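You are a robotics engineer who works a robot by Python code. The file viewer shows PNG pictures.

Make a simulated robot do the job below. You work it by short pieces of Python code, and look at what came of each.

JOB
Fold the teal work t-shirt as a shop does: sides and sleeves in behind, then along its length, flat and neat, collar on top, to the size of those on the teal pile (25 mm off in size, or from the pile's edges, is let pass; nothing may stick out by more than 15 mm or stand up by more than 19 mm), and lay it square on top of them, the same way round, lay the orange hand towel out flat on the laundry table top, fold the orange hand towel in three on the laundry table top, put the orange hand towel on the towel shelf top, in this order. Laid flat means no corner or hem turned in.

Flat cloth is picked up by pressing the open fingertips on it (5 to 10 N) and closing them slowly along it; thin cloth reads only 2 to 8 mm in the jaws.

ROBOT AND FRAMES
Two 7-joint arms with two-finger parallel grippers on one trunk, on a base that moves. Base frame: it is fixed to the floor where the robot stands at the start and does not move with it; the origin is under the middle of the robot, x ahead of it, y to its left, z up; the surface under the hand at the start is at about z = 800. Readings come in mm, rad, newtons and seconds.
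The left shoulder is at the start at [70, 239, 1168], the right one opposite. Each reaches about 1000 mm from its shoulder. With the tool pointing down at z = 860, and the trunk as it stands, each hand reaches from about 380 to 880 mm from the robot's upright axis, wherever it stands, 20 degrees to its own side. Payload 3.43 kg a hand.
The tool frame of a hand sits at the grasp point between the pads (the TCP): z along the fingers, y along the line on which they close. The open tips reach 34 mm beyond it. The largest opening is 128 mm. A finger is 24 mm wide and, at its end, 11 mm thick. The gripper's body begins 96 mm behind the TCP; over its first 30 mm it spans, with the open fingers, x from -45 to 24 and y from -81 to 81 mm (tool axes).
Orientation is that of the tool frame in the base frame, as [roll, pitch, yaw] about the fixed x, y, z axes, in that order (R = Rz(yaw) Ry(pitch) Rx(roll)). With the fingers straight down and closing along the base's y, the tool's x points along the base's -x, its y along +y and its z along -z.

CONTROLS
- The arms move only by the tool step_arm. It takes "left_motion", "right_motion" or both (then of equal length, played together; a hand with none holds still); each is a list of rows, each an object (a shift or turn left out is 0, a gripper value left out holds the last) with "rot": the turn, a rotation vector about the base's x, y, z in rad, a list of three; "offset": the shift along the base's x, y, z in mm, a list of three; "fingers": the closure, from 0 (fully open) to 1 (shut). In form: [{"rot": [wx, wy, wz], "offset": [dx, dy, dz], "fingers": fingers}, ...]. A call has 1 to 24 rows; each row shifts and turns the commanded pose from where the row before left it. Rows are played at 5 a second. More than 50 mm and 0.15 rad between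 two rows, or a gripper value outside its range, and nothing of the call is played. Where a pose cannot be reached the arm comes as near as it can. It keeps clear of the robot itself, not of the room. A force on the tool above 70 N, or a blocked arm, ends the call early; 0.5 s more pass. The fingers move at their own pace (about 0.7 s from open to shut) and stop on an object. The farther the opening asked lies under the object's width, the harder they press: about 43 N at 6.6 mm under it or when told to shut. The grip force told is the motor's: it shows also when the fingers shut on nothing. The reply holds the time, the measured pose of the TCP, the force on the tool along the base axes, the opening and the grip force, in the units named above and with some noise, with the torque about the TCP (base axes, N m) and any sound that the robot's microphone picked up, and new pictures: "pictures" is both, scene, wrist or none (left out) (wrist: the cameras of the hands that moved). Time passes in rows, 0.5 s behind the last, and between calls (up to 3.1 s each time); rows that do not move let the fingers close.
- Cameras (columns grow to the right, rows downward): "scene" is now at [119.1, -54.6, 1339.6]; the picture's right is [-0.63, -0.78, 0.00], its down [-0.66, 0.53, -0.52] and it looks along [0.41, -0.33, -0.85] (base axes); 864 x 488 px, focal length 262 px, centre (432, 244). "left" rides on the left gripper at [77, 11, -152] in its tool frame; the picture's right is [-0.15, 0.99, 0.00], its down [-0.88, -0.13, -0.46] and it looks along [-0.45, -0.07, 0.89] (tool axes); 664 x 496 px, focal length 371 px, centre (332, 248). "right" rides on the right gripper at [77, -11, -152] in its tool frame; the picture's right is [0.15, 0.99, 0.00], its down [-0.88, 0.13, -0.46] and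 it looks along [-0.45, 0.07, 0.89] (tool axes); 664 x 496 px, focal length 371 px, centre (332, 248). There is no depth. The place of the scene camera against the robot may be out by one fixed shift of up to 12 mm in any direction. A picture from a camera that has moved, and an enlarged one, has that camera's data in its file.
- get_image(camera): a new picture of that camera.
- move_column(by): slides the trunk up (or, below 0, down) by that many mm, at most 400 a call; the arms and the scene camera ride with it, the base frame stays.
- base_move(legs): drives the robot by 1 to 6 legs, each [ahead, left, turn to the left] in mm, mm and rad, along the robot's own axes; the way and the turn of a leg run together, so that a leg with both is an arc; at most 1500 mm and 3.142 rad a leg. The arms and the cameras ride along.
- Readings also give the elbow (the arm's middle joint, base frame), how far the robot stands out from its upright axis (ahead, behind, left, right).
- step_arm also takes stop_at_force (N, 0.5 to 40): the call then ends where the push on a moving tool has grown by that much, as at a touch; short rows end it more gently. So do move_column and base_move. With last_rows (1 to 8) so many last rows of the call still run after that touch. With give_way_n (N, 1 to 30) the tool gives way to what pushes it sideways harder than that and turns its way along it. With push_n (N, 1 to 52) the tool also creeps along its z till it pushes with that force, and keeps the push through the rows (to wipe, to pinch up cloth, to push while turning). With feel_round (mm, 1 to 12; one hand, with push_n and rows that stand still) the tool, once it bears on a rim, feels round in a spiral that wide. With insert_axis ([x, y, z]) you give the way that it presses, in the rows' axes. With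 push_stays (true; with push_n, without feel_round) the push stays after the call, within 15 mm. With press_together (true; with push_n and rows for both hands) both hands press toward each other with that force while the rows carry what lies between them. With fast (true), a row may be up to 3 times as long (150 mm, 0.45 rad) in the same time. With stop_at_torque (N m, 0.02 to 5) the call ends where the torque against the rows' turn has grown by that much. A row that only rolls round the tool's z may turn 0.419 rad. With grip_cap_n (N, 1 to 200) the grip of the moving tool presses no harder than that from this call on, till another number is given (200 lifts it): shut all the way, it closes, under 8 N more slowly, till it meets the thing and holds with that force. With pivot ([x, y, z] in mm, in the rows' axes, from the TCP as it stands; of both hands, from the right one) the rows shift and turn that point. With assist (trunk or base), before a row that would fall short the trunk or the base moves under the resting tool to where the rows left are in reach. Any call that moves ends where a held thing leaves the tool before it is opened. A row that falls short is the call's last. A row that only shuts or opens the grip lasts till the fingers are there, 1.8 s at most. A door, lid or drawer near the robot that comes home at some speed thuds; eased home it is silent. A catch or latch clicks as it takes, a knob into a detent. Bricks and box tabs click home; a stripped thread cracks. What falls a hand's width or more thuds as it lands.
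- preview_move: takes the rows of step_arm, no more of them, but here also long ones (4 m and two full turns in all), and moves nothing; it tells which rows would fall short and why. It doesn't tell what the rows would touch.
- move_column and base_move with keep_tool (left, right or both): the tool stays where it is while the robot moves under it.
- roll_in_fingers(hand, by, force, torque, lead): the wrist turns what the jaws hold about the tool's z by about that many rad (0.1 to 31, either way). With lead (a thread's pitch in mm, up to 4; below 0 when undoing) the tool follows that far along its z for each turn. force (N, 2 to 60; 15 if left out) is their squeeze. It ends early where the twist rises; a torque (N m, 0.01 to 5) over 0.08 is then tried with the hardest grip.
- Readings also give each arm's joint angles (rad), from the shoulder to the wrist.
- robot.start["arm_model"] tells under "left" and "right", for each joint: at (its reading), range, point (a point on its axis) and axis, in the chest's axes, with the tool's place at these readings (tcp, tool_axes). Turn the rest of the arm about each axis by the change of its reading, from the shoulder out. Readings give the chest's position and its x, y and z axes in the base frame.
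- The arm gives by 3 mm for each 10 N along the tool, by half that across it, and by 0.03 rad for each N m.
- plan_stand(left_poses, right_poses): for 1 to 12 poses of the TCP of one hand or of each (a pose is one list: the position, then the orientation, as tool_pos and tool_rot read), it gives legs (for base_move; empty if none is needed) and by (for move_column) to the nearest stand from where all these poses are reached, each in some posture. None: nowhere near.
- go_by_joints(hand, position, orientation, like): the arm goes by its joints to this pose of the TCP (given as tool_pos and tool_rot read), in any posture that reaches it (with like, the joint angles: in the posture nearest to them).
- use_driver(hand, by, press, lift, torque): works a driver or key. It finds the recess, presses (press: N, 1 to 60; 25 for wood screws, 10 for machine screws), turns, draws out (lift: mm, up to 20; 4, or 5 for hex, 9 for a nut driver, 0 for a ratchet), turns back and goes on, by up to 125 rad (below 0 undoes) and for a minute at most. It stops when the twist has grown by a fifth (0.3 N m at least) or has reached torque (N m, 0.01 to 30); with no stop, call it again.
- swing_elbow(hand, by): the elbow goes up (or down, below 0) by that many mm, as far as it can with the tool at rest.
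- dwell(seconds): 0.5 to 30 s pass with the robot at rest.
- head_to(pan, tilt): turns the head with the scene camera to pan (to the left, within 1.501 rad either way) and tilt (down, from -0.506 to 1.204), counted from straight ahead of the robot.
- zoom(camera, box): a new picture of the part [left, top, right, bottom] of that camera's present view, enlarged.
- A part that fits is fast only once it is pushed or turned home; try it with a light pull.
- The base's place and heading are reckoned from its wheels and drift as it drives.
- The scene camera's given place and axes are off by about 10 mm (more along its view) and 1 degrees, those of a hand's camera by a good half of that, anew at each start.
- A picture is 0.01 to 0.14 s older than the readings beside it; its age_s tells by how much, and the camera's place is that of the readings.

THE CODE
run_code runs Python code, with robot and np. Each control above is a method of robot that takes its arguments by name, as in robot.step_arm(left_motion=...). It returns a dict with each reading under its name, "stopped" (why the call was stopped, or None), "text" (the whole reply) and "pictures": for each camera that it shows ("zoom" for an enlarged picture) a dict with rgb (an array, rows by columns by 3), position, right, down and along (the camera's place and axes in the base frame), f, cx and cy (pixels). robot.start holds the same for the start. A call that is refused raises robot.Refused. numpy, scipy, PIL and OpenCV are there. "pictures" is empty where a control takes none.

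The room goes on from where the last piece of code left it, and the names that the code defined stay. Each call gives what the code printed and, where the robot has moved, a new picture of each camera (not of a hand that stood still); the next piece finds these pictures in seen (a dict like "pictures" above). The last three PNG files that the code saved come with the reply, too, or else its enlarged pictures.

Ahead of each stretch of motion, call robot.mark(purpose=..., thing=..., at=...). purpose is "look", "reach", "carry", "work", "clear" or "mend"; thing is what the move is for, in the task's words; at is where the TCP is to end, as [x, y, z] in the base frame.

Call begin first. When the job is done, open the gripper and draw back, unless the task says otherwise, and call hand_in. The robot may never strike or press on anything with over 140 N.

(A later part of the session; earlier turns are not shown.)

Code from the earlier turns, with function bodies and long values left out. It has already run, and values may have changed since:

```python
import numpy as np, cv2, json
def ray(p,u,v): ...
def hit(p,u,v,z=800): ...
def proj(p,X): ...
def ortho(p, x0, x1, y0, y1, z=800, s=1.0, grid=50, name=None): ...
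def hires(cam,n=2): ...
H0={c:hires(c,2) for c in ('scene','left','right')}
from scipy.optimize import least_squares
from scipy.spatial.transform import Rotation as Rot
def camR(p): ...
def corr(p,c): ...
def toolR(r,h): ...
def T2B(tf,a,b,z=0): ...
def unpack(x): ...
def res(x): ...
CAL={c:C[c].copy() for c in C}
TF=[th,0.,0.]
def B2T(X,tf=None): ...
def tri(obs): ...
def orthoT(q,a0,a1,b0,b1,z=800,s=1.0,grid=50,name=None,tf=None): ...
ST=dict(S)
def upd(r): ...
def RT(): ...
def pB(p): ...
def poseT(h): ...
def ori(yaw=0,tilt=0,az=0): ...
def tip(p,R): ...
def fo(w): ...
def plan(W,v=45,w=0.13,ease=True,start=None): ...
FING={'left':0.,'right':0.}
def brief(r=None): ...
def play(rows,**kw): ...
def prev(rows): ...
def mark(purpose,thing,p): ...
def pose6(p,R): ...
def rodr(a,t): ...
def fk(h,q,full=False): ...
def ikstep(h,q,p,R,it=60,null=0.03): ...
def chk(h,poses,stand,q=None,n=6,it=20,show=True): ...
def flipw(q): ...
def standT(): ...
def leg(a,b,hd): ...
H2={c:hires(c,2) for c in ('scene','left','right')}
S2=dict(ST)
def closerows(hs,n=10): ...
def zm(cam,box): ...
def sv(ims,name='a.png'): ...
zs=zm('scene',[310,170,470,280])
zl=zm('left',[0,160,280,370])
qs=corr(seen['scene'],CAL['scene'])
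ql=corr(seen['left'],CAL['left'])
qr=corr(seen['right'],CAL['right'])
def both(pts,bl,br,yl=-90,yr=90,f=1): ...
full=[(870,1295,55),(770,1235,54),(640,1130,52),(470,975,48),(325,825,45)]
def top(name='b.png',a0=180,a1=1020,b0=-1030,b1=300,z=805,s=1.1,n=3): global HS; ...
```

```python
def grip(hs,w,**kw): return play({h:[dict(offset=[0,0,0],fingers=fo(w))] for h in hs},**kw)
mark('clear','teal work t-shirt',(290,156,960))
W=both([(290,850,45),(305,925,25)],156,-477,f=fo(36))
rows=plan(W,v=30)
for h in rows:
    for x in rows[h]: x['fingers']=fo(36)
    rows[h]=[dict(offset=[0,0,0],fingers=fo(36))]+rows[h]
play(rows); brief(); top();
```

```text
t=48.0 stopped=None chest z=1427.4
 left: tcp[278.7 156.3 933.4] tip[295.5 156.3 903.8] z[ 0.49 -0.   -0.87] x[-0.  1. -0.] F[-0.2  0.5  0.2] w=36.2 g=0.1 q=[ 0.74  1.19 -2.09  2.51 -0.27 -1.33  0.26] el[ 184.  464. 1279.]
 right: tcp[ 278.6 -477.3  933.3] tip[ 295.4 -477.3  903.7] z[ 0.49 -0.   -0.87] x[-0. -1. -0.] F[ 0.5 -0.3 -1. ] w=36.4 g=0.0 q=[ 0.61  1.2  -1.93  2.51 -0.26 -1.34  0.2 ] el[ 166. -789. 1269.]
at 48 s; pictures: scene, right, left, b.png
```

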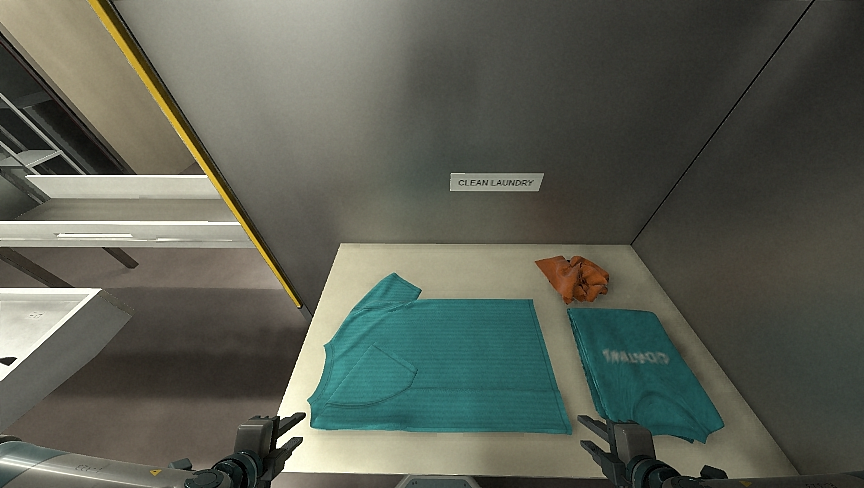

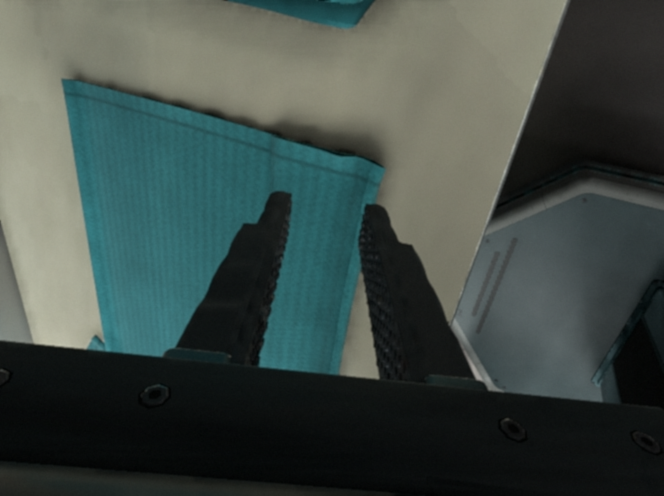

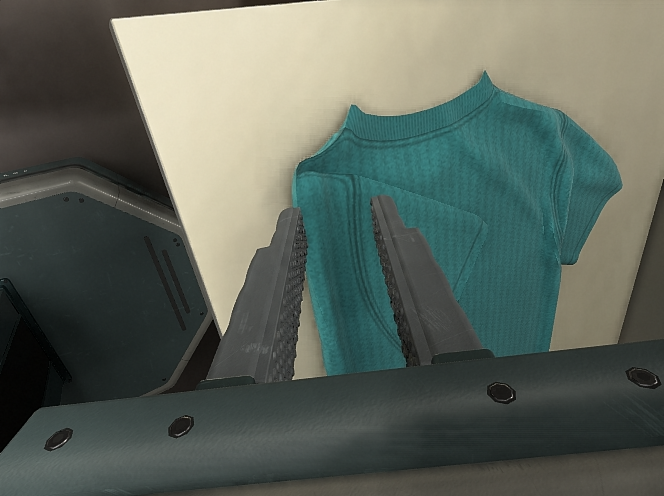

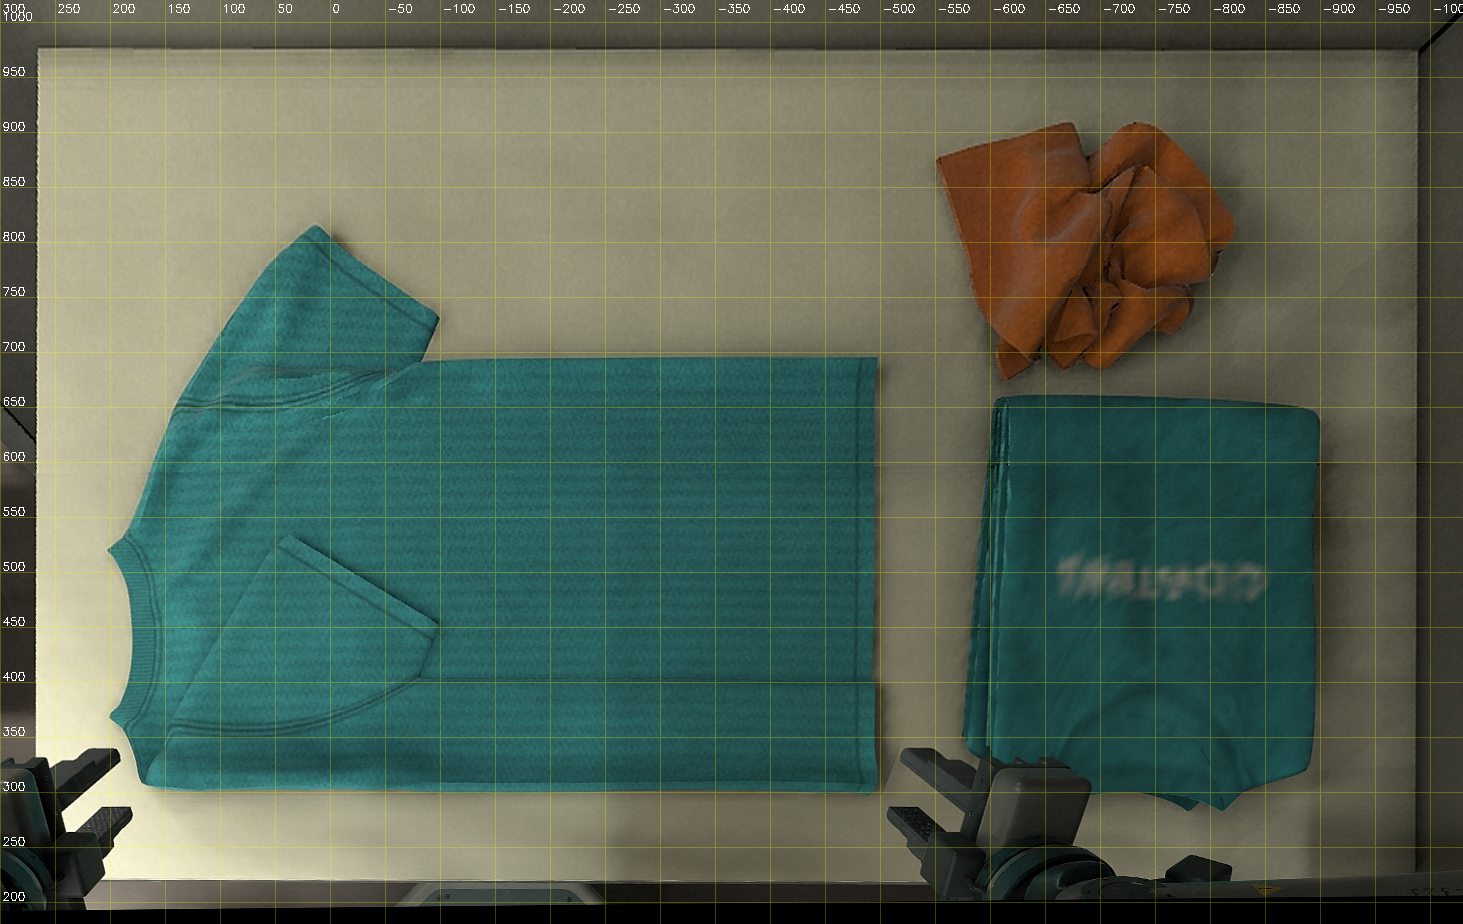

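```python
from scipy.ndimage import map_coordinates,gaussian_filter1d
EDG=dict(front=225.,back=982.,left=270.,right=-991.)
def edgepts(q,tf=None,rng=14):
    tf=tf or TF; g=q['rgb'].astype(float); out=[]
    lum=g[...,0]+g[...,1]-0.6*g[...,2]
    for e,val in EDG.items():
        ts=np.linspace(-960,240,40) if e in('front','back') else np.linspace(250,950,25)
        sg=1 if e in('back','left') else -1
        for t in ts:
            d=np.arange(-rng,rng,0.5); prof=[]
            for dt in(-6,-3,0,3,6):
                P_=np.array([T2B(tf,val+sg*x,t+dt,800) if e in('front','back') else T2B(tf,t+dt,val+sg*x,800) for x in d])
                uv=proj(q,P_)
                if dt==0: uv0=uv
                if ((P_-q['position'])@q['along']).min()<50 or uv.min()<3 or uv[:,0].max()>g.shape[1]-3 or uv[:,1].max()>g.shape[0]-3: prof=None;break
                prof.append(map_coordinates(lum,[uv[:,1]-.5,uv[:,0]-.5],order=1))
            if prof is None: continue
            pr=np.mean(prof,0); gr=-gaussian_filter1d(pr,1.5,order=1); k=gr.argmax()
            if 3<k<len(d)-4 and gr[k]>2.0 and pr[:k-2].std()<0.15*pr[:k-2].mean(): out.append((e,*uv0[k]))
    return out
def edgeres(q,E_,tf):
    r=[]
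    for e,u,v in E_:
        X=B2T(hit(q,u,v,800),tf); r.append((X[0] if e in('front','back') else X[1])-EDG[e])
    return np.array(r)
def scorr(p,c,hd):
    q=corr(p,c[:6]); q['position']=q['position']+Rot.from_euler('z',hd).apply(c[6:9]); return q
data=[(H0['scene'],-0.002),(H2['scene'],0.147),(HS,0.147)]
EP=[edgepts(corr(p,CAL['scene'])) for p,_ in data]; print([len(e) for e in EP])
ft=[('left',(-12,-27.7-9,34),(644,430)),('left',(12,-27.7-9,34),(625,430))]
def rs(c):
    r=[c[:3]/8,c[3:6]/0.012,c[6:9]/7]
    for (p,hd),E_ in zip(data,EP): r.append(edgeres(scorr(p,c,hd),E_,TF)/3)
    return np.concatenate(r)
so=least_squares(rs,np.r_[CAL['scene'],0,0,0],loss='soft_l1',x_scale=[1,1,1,.002,.002,.002,1,1,1]); SC=so.x; print(SC)
for (p,hd),E_ in zip(data,EP):
    rr=edgeres(scorr(p,SC,hd),E_,TF); print({e:np.round(np.median([x for x,y in zip(rr,E_) if y[0]==e] or [np.nan]),1) for e in EDG})
def cq(p,cam=None):
    cam=cam or p['cam']
    return scorr(p,SC,ST['robot x, y, heading'][2]) if cam=='scene' else corr(p,CAL[cam])
def top(name='b.png',a0=180,a1=1020,b0=-1030,b1=300,z=805,s=1.1,n=3):
    global HS,QS
    HS=hires('scene',n); QS=cq(HS); return orthoT(QS,a0,a1,b0,b1,z=z,s=s,name=name)
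q=scorr(H2['scene'],SC,0.147); im=q['rgb'].copy()
for h in('left','right'):
    w=S2[h+'_gripper_width']/2
    for X in[(x,y,34) for x in(-12,12) for y in(-w,w)]:
        cv2.circle(im,tuple(int(round(k-.5)) for k in proj(q,np.array(S2[h+'_tool_pos'])+toolR(S2,h)@X)),1,(255,0,0),-1)
sv([cv2.resize(im[360:460,590:690],None,fx=4,fy=4),cv2.resize(im[360:460,1070:1170],None,fx=4,fy=4)])
top(a0=270,a1=860,b0=-540,b1=240,s=1.7);
```

```text
[118, 116, 121]
[-9.44  -2.961 18.224 -0.001 -0.015 -0.006  1.621  4.961 -3.542]
{'front': np.float64(-0.1), 'back': np.float64(0.5), 'left': np.float64(-1.1), 'right': np.float64(2.0)}
{'front': np.float64(-1.4), 'back': np.float64(1.2), 'left': np.float64(-0.2), 'right': np.float64(-0.4)}
{'front': np.float64(-1.2), 'back': np.float64(0.7), 'left': np.float64(-0.7), 'right': np.float64(0.5)}
at 48 s; pictures: a.png, b.png
```

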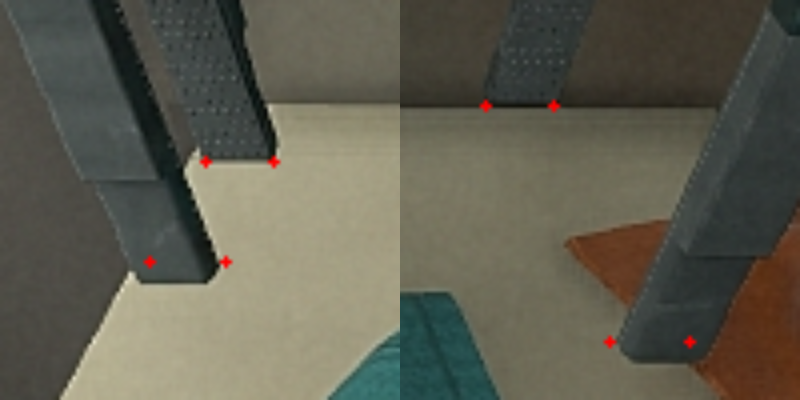

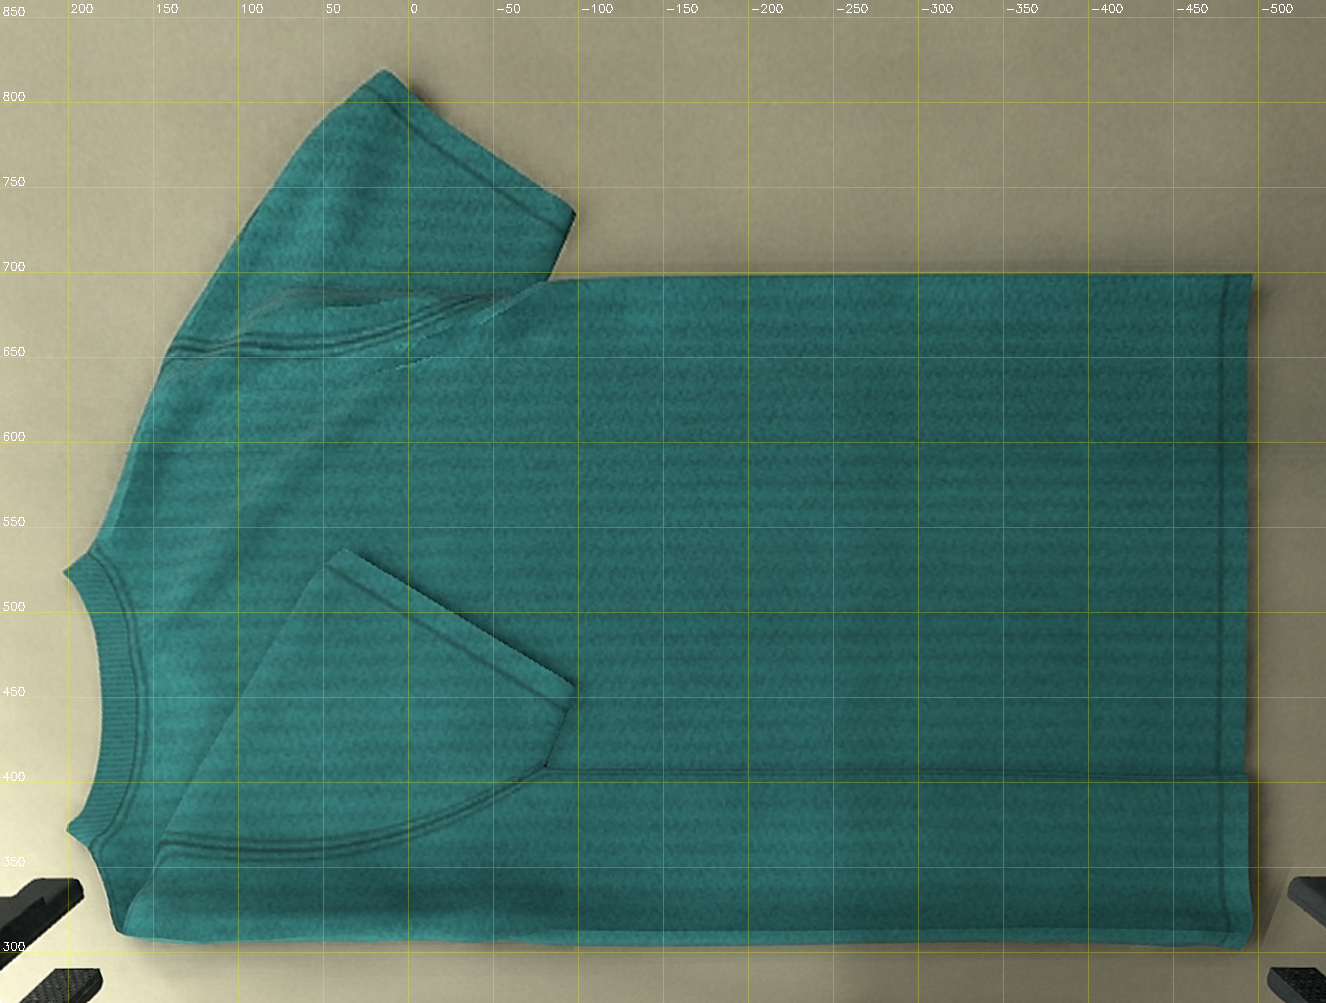

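```python
def W2(dz=0):
    L=[((500,90,950+dz),ori(-90,8),fo(36)),((760,20,915+dz),ori(-90),fo(36)),((784,14,838+dz),ori(-90),fo(36))]
    R=[((450,-477,950+dz),ori(90,8),fo(36)),((655,-477,915+dz),ori(90),fo(36)),((674,-477,838+dz),ori(90),fo(36))]
    for (a,b,z,t),(a2,b2,z2,t2) in [((600,33,985,15),(590,-477,870,15)),((392,33,828,45),(518,-477,828,45))]:
        L.append((tip((a,b,z+dz),ori(-90,t)),ori(-90,t),1)); R.append((tip((a2,b2,z2+dz),ori(90,t2)),ori(90,t2),1))
    return {'left':L,'right':R}
for dz in(0,60,100): prev(plan(W2(dz)))
for cz in (1427,1360):
    for h in('left','right'): chk(h,[(p,R,cz) for p,R,f in W2()[h]],standT())
```

```text
33 rows: left hand would fall short: row 8, 9 (row 8: the arm is stretched; short by 11.0 mm and 0.0 rad; another posture of the arm reaches the last pose; with assist the robot looks for a place from which the rows are in reach)
34 rows: left hand would fall short: row 1, 2, 9 (row 1: joint 4 at its end (1 is at the shoulder); short by 41.0 mm and 0.052 rad; another posture of the arm reaches the last pose; with assist the robot looks for a place from which the rows are in reach)
right hand would fall short: row 1, 2, 3 (row 1: joint 4 at its end (1 is at the shoulder); short by 34.0 mm and 0.07 rad; another posture of the arm reaches the last pose; with assist the robot looks for a place from which the rows are in reach)
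34 rows: left hand would fall short: row 1, 2, 3, 4, 16, 17 (row 1: joint 4 at its end (1 is at the shoulder); short by 47.0 mm and 0.07 rad; another posture of the arm reaches the last pose; with assist the robot looks for a place from which the rows are in reach)
right hand would fall short: row 1, 2, 3, 4, 5 (row 1: joint 4 at its end (1 is at the shoulder); short by 40.0 mm and 0.07 rad; another posture of the arm reaches the last pose; with assist the robot looks for a place from which the rows are in reach)
left [500  90 950] q [ 0.91  0.87 -1.42  2.02  0.9  -1.38 -0.39] err 0.0 margin j4 0.49 elbow [ 309.  382. 1246.]
left [760  20 915] q [ 1.14  0.2  -1.38  0.64  1.23 -1.29 -1.13] err 0.0 margin j4 0.60 elbow [ 457.  130. 1254.]
left [784  14 838] q [ 1.06  0.04 -1.28  0.28  1.15 -1.15 -1.32] err 35.6 margin j4 0.24 elbow [ 447.   60. 1227.]
left [ 591.   33. 1018.] q [ 1.14  0.72 -1.49  1.92  0.95 -1.4  -0.34] err 0.0 margin j4 0.60 elbow [ 381.  334. 1286.]
left [368.  33. 852.] q [ 0.14  0.77 -1.35  2.14 -0.5  -1.31 -0.04] err 0.0 margin j4 0.37 elbow [ 122.  351. 1102.]
right [ 450 -477  950] q [ 0.77  1.04 -1.33  2.14  0.87 -1.33 -0.45] err 0.0 margin j4 0.38 elbow [ 243. -757. 1260.]
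right [ 655 -477  915] q [ 1.03  0.67 -1.4   1.28  1.21 -1.3  -0.94] err 0.0 margin j6 0.71 elbow [ 378. -642. 1252.]
right [ 674 -477  838] q [ 0.94  0.52 -1.33  0.98  1.16 -1.2  -1.1 ] err 0.0 margin j6 0.80 elbow [ 384. -590. 1207.]
right [ 581. -477.  903.] q [ 0.8   0.86 -1.29  1.74  0.82 -1.18 -0.63] err 0.0 margin j4 0.77 elbow [ 291. -707. 1224.]
right [ 494. -477.  852.] q [ 0.21  0.92 -1.09  1.95 -0.21 -0.93 -0.16] err 0.0 margin j4 0.57 elbow [ 143. -726. 1155.]
left [500  90 950] q [ 1.07  0.91 -1.47  2.12  1.03 -1.44 -0.34] err 2.1 margin j4 0.39 elbow [ 324.  393. 1225.]
left [760  20 915] q [ 1.24  0.29 -1.47  0.84  1.33 -1.37 -1.01] err 0.0 margin j6 0.64 elbow [ 465.  168. 1227.]
left [784  14 838] q [ 1.14  0.05 -1.28  0.32  1.18 -1.25 -1.3 ] err 7.8 margin j4 0.29 elbow [ 463.   68. 1192.]
left [ 591.   33. 1018.] q [ 1.32  0.74 -1.56  1.99  1.09 -1.42 -0.29] err 0.0 margin j4 0.53 elbow [ 395.  341. 1276.]
left [368.  33. 852.] q [ 0.25  0.82 -1.42  2.34 -0.42 -1.48 -0.07] err 0.0 margin j4 0.17 elbow [ 150.  366. 1053.]
right [ 450 -477  950] q [ 0.92  1.09 -1.35  2.24  0.99 -1.41 -0.41] err 5.1 margin j4 0.27 elbow [ 252. -768. 1232.]
right [ 655 -477  915] q [ 1.17  0.72 -1.47  1.41  1.3  -1.36 -0.88] err 0.0 margin j6 0.65 elbow [ 384. -662. 1231.]
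right [ 674 -477  838] q [ 1.05  0.62 -1.41  1.17  1.23 -1.27 -1.  ] err 0.0 margin j6 0.73 elbow [ 390. -624. 1183.]
right [ 581. -477.  903.] q [ 0.95  0.92 -1.37  1.87  0.91 -1.25 -0.57] err 0.0 margin j4 0.65 elbow [ 303. -726. 1203.]
right [ 494. -477.  852.] q [ 0.35  1.02 -1.18  2.13 -0.11 -1.06 -0.14] err 0.0 margin j4 0.39 elbow [ 165. -752. 1131.]
at 48 s; pictures: scene
```

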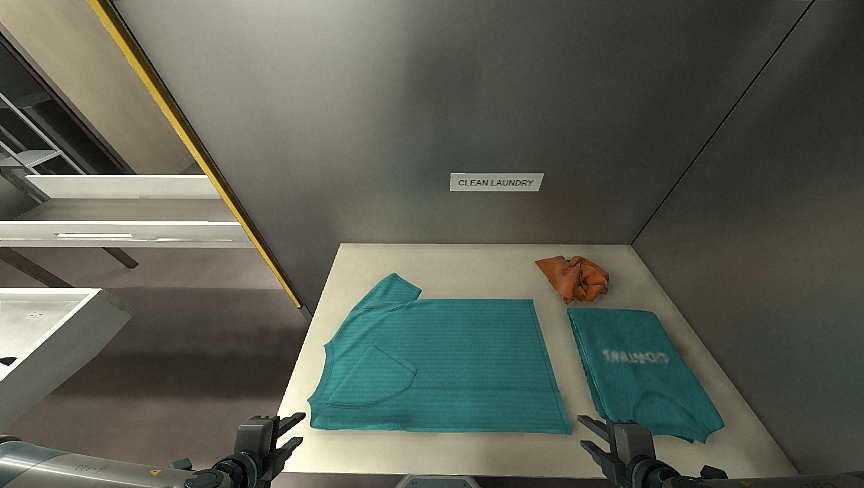

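```python
mark('reach','teal work t-shirt',(784,14,836))
play(plan({'left':[((480,100,975),ori(-90,12),fo(36)),((782,14,1010),ori(-90),fo(36))],'right':[((440,-477,965),ori(90,12),fo(36)),((674,-477,1010),ori(90),fo(36))]}))
r=upd(robot.move_column(by=-110)); brief()
def wv(h,a,b,z=805,r=110,s=2.6,n=2):
    p=cq(hires(h,n)); return orthoT(p,a-r,a+r,b-r,b+r,z=z,s=s,grid=20)
sv([wv('left',770,30),wv('right',670,-450)])
```

```text
t=54.0 stopped=None chest z=1318.6
 left: tcp[782.1  13.3 900.8] tip[782.   13.2 866.8] z[-0. -0. -1.] x[ 0.01  1.   -0.  ] F[ 0.6 -0.3  0.6] w=36.2 g=0.1 q=[ 1.37  0.26 -1.7   0.8   1.56 -1.3  -1.02] el[ 483.  158. 1231.]
 right: tcp[ 674.2 -477.3  900. ] tip[ 674.3 -477.2  866. ] z[ 0.  0. -1.] x[ 0. -1. -0.] F[ 0.9  0.2 -0.7] w=36.4 g=0.1 q=[ 1.33  0.73 -1.66  1.41  1.43 -1.29 -0.86] el[ 401. -663. 1236.]
at 54 s; pictures: scene, right, left, a.png
```

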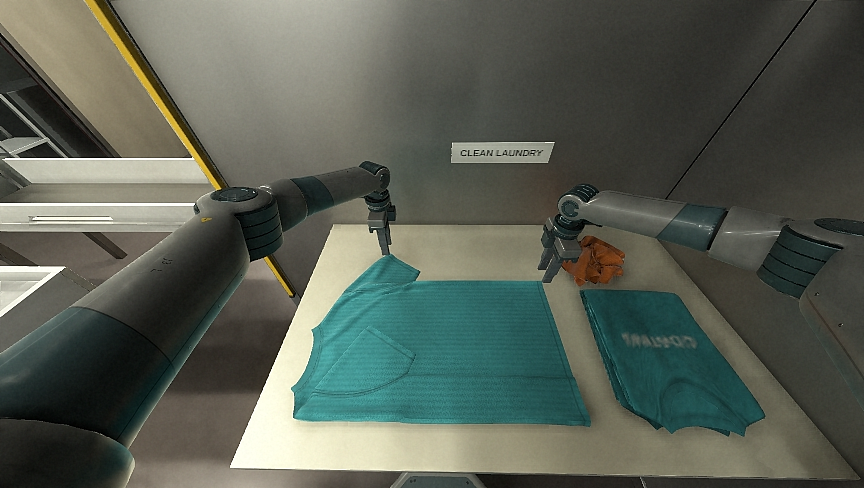

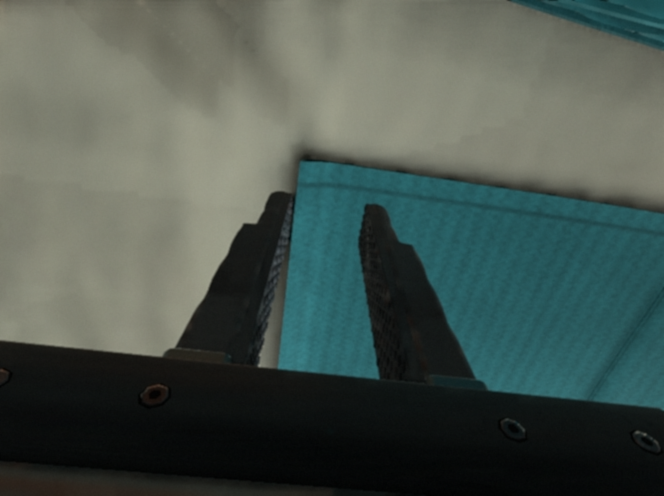

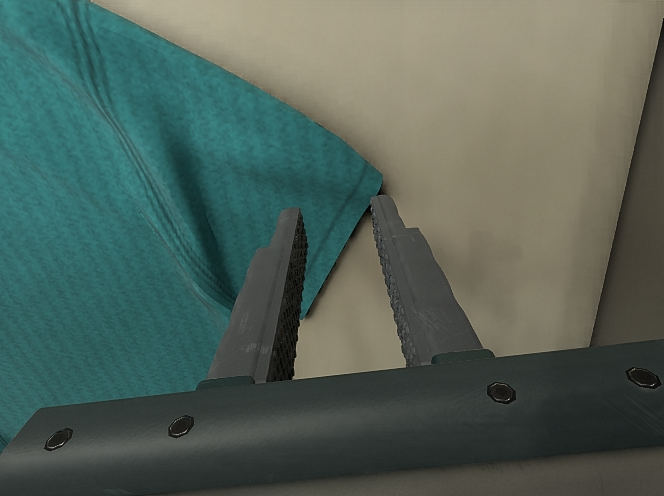

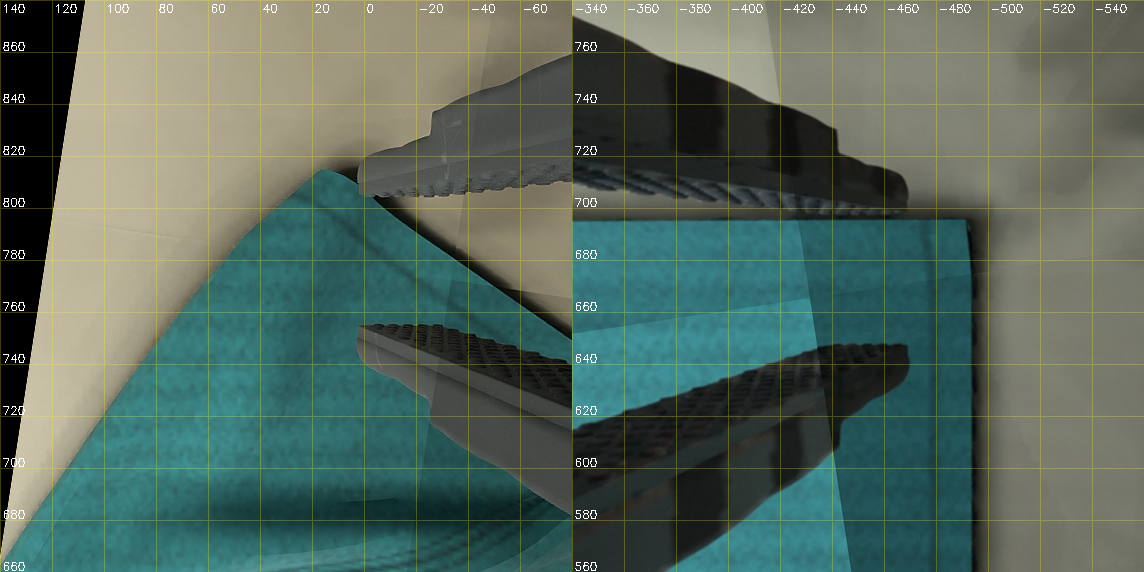

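```python
def press(hs,n=4,f=7): return play({h:[dict(offset=[0,0,0])]*n for h in hs},push_n=f)
def pinch(shift,f=7,step=5):
    """shift: {hand: table-frame xy vector that the hand slides while closing}"""
    w0={h:128*(1-FING[h]) for h in shift}; n=int(max(1,round((max(w0.values())-13)/step))); rows={}
    for h,d in shift.items():
        ws=np.r_[np.linspace(w0[h],13,n+1),3.5]; dv=RT()@np.r_[d,0]; rows[h]=[]
        for i in range(1,len(ws)):
            k=(ws[i-1]-ws[i])/(ws[0]-ws[-1])
            rows[h].append(dict(offset=(dv*k).round(2).tolist(),fingers=1.0 if i==len(ws)-1 else round(fo(ws[i]),4)))
        rows[h].append(dict(offset=[0,0,0],fingers=1.0))
    return play(rows,push_n=f)
play(plan({'left':[((780,16,842),ori(-90),fo(36))],'right':[((670,-475,842),ori(90),fo(36))]},v=30))
press(('left','right')); brief()
pinch({'left':(0,0),'right':(-15,0)}); brief()
sv([zm('left',[230,130,450,295]),zm('right',[220,130,440,295])])
```

```text
t=57.1 stopped=None chest z=1318.9
 left: tcp[780.2  16.6 837.5] tip[780.3  16.7 803.5] z[ 0.    0.01 -1.  ] x[-0.  1.  0.] F[0.2 0.6 5.3] w=36.1 g=0.1 q=[ 1.27  0.19 -1.69  0.62  1.53 -1.23 -1.11] el[ 478.  126. 1189.]
 right: tcp[ 670.3 -474.4  836. ] tip[ 670.3 -474.7  802. ] z[ 0.   -0.01 -1.  ] x[ 0.   -1.    0.01] F[-1.3 -1.7  9.5] w=36.4 g=0.1 q=[ 1.24  0.68 -1.67  1.31  1.38 -1.21 -0.89] el[ 404. -645. 1200.]
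t=58.9 stopped=None chest z=1318.6
 left: tcp[780.8  16.6 837.4] tip[780.9  16.6 803.4] z[ 0.  0. -1.] x[-0.  1.  0.] F[-0.1  0.1  6.4] w=3.7 g=8.3 q=[ 1.27  0.2  -1.68  0.63  1.52 -1.23 -1.11] el[ 477.  128. 1189.]
 right: tcp[ 657.1 -473.6  836.4] tip[ 657.3 -473.7  802.4] z[ 0.01 -0.   -1.  ] x[-0. -1.  0.] F[ 3.5 -0.2  7.7] w=2.9 g=7.4 q=[ 1.23  0.71 -1.67  1.38  1.35 -1.21 -0.84] el[ 396. -655. 1200.]
at 59 s; pictures: scene, right, left, a.png
```

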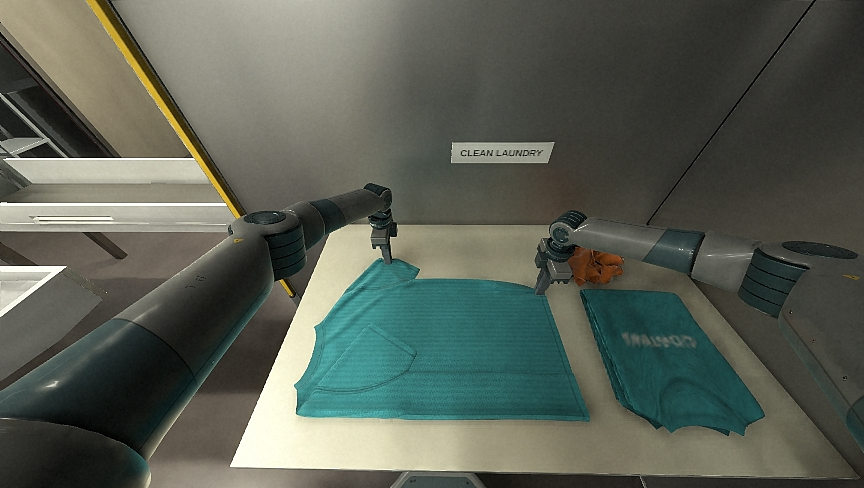

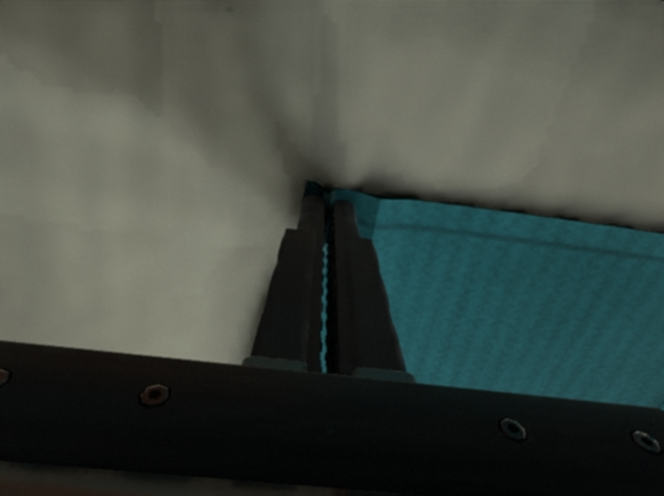

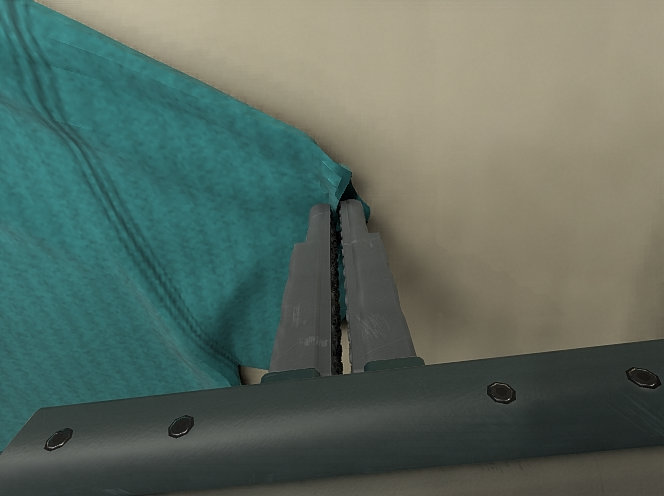

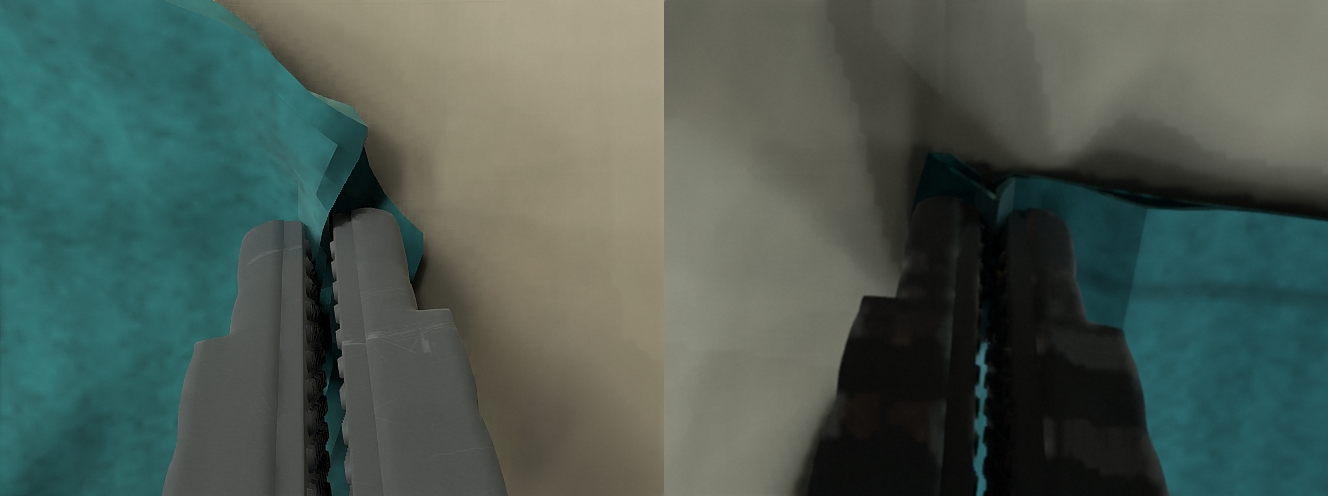

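```python
top(a0=270,a1=860,b0=-540,b1=240,s=1.7);
```

```text
at 59 s; pictures: b.png
```

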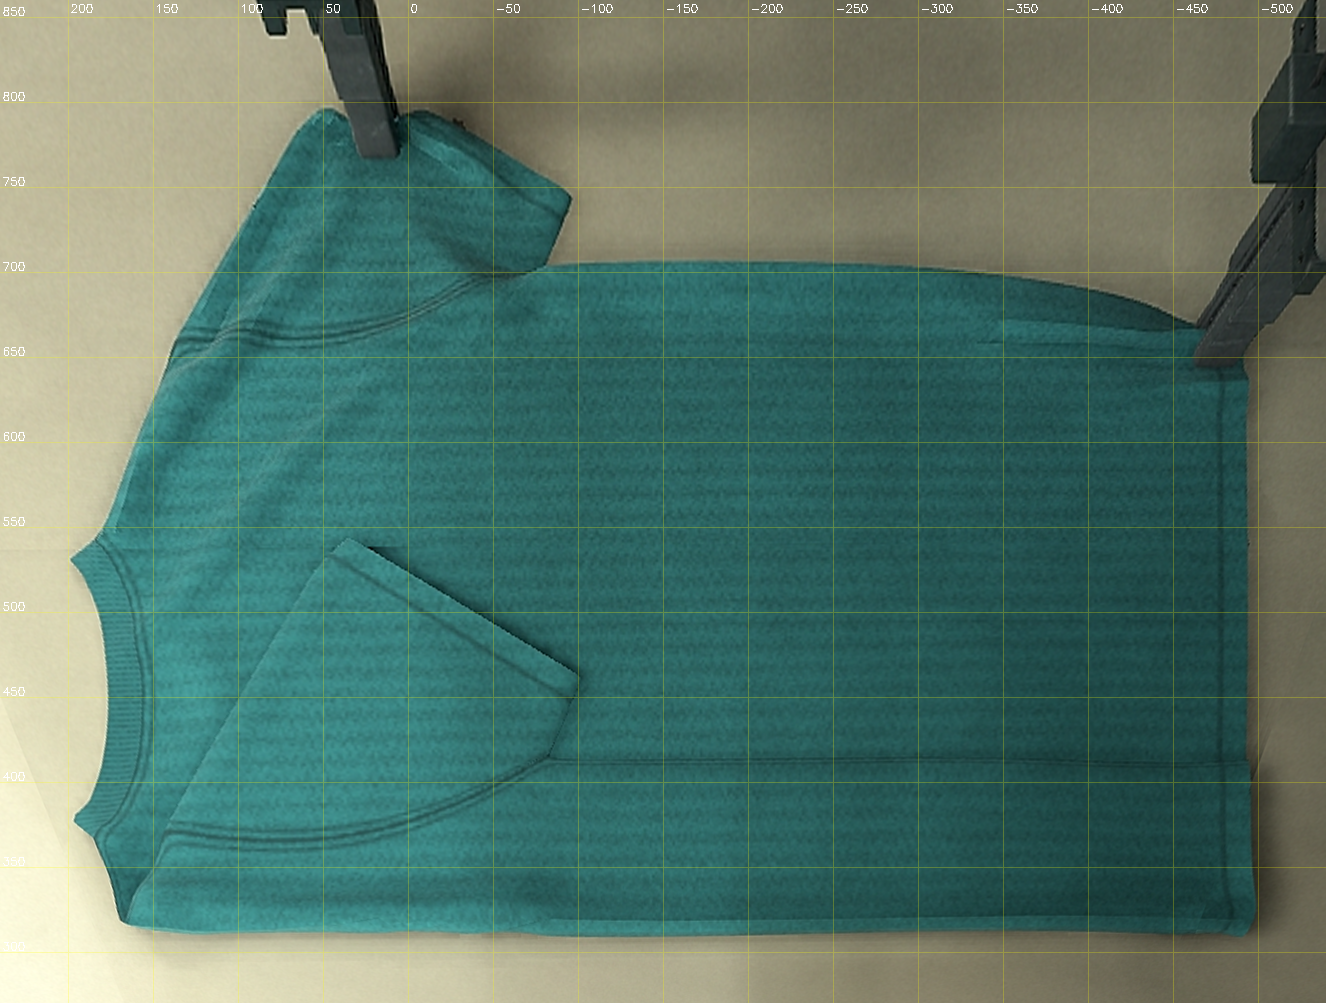

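```python
def tw(pts,yaw,f=1,az=0):
    return [(tip((a,b,z),ori(yaw,t,az)),ori(yaw,t,az),f) for a,b,z,t in pts]
W={'left':tw([(750,21,870,0),(690,26,938,6),(595,30,975,18),(490,31,930,32),(402,31,832,47)],-90),
   'right':tw([(648,-474,826,0),(628,-474,848,6),(595,-474,862,18),(560,-474,852,32),(533,-474,828,47)],90)}
rows=plan(W,v=28); prev(rows)
mark('work','teal work t-shirt',W['left'][-1][0])
play(rows); brief(); top(a0=270,a1=860,b0=-540,b1=240,s=1.7);
```

```text
21 rows: left hand would fall short: row 16, 17, 18 (row 16: joint 4 at its end (1 is at the shoulder); short by 4.0 mm and 0.0 rad; another posture of the arm reaches the last pose; with assist the robot looks for a place from which the rows are in reach)
t=62.7 stopped=None chest z=1317.3
 left: tcp[456.8  30.9 944.3] tip[475.7  31.1 916.1] z[ 0.56  0.   -0.83] x[-0.  1.  0.] F[-0.2  0.1  0.6] w=3.4 g=6.5 q=[ 1.24  0.79 -1.91  2.52  0.39 -1.6   0.27] el[ 374.  359. 1202.]
 right: tcp[ 533.8 -474.6  873. ] tip[ 552.8 -474.6  844.8] z[ 0.56  0.   -0.83] x[-0. -1. -0.] F[ 0.1 -1.5 -0.9] w=2.8 g=7.1 q=[ 1.02  1.07 -1.69  2.19  0.36 -1.12 -0.1 ] el[ 268. -762. 1192.]
at 63 s; pictures: scene, right, left, b.png
```

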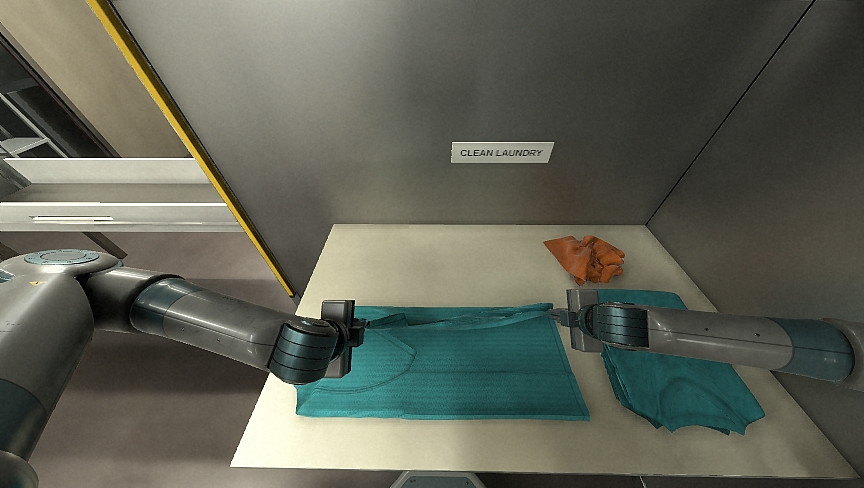

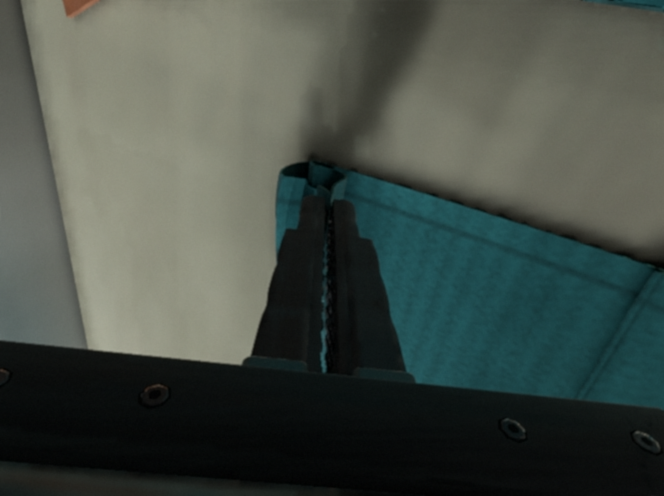

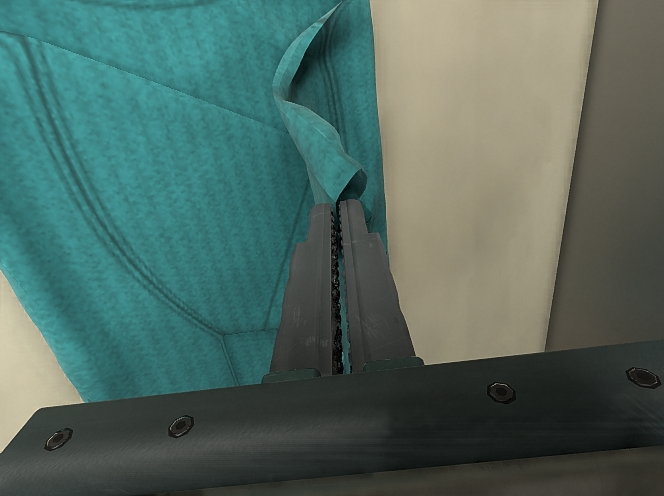

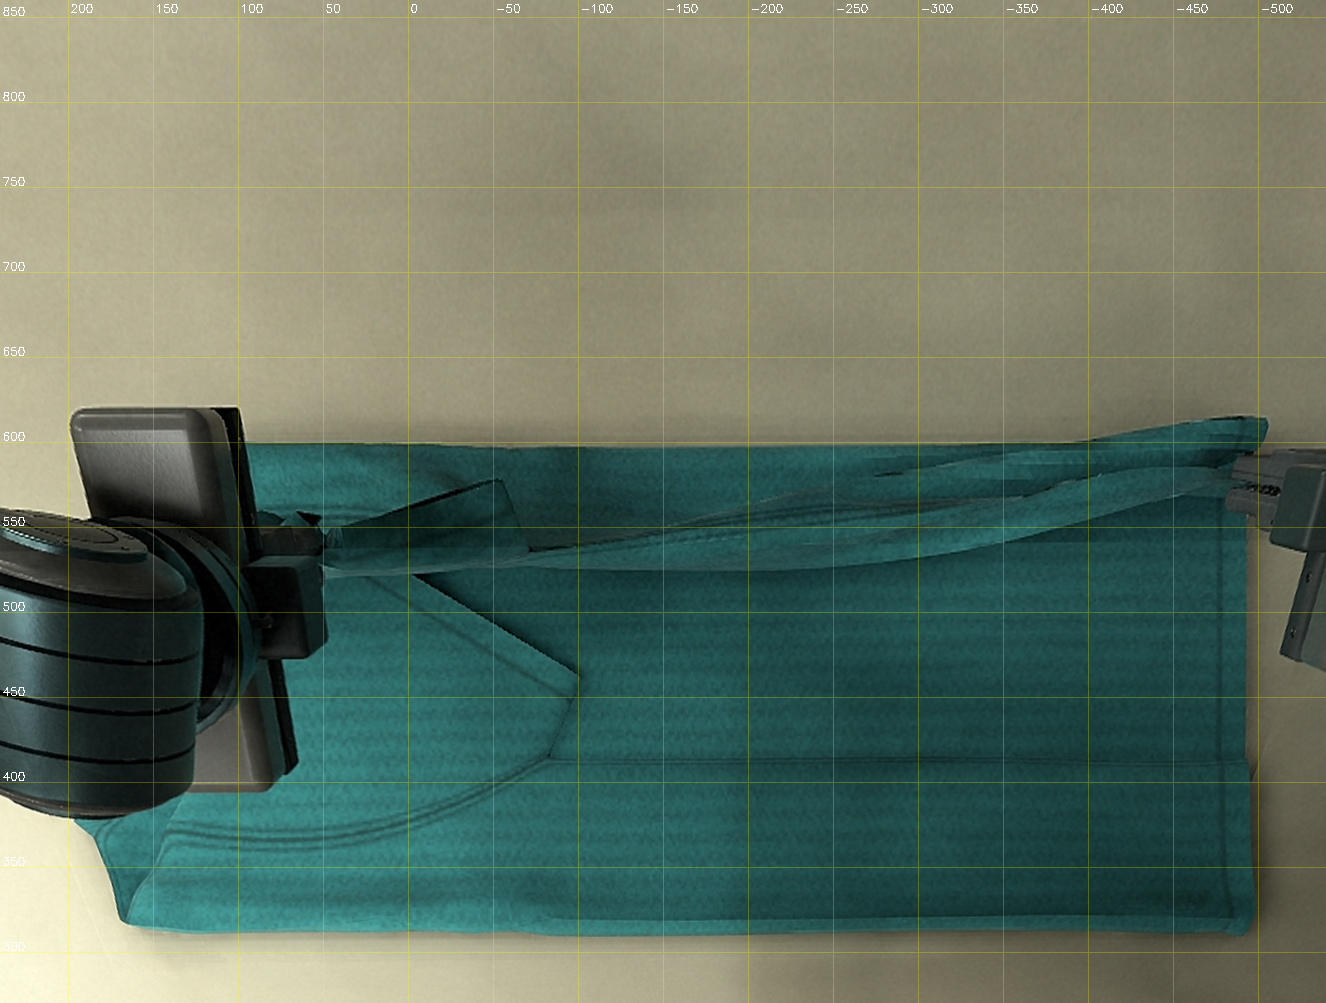

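```python
r=upd(robot.move_column(by=110,keep_tool='both')); brief()
def go(W,v=45,w=0.13,**kw):
    rows=plan(W,v=v,w=w); n=len(next(iter(rows.values())))
    import io,contextlib
    with contextlib.redirect_stdout(io.StringIO()): r=prev(rows)
    if 'every row is in reach' not in r['text']: print('NOT PLAYED:',r['text']); return None
    return play(rows,**kw)
W={'left':tw([(435,31,876,44),(400,31,832,52)],-90),'right':tw([(541,-474,838,44),(530,-474,829,52)],90)}
go(W,v=25); brief(); top(a0=270,a1=860,b0=-540,b1=240,s=1.7);
```

```text
t=65.3 stopped=None chest z=1425.8
 left: tcp[456.6  30.7 943.6] tip[475.5  30.8 915.3] z[ 0.56  0.   -0.83] x[-0.  1.  0.] F[-0.6  1.   0.5] w=3.4 g=6.4 q=[ 1.06  0.75 -2.    2.3   0.16 -1.45  0.3 ] el[ 357.  347. 1253.]
 right: tcp[ 533.8 -474.5  871.7] tip[ 552.8 -474.5  843.5] z[ 0.56  0.   -0.83] x[-0. -1. -0.] F[ 0.2 -0.2 -0.7] w=2.8 g=7.2 q=[ 0.86  0.96 -1.73  1.95  0.16 -0.97  0.  ] el[ 273. -734. 1245.]
t=68.2 stopped=None chest z=1427.1
 left: tcp[373.5  31.2 853.1] tip[400.4  31.  832.2] z[ 0.79 -0.01 -0.61] x[ 0.01  1.   -0.  ] F[-0.6  1.1  0.5] w=3.4 g=6.3 q=[ 0.69  0.67 -2.14  2.09 -0.55 -1.61  0.49] el[ 280.  322. 1144.]
 right: tcp[ 502.9 -473.8  850.9] tip[ 529.7 -473.9  830. ] z[ 0.79 -0.   -0.62] x[-0. -1.  0.] F[ 0.1 -1.4 -0.1] w=2.8 g=7.6 q=[ 0.58  0.95 -1.66  1.92 -0.47 -1.04  0.31] el[ 220. -730. 1195.]
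at 68 s; pictures: scene, right, left, b.png
```

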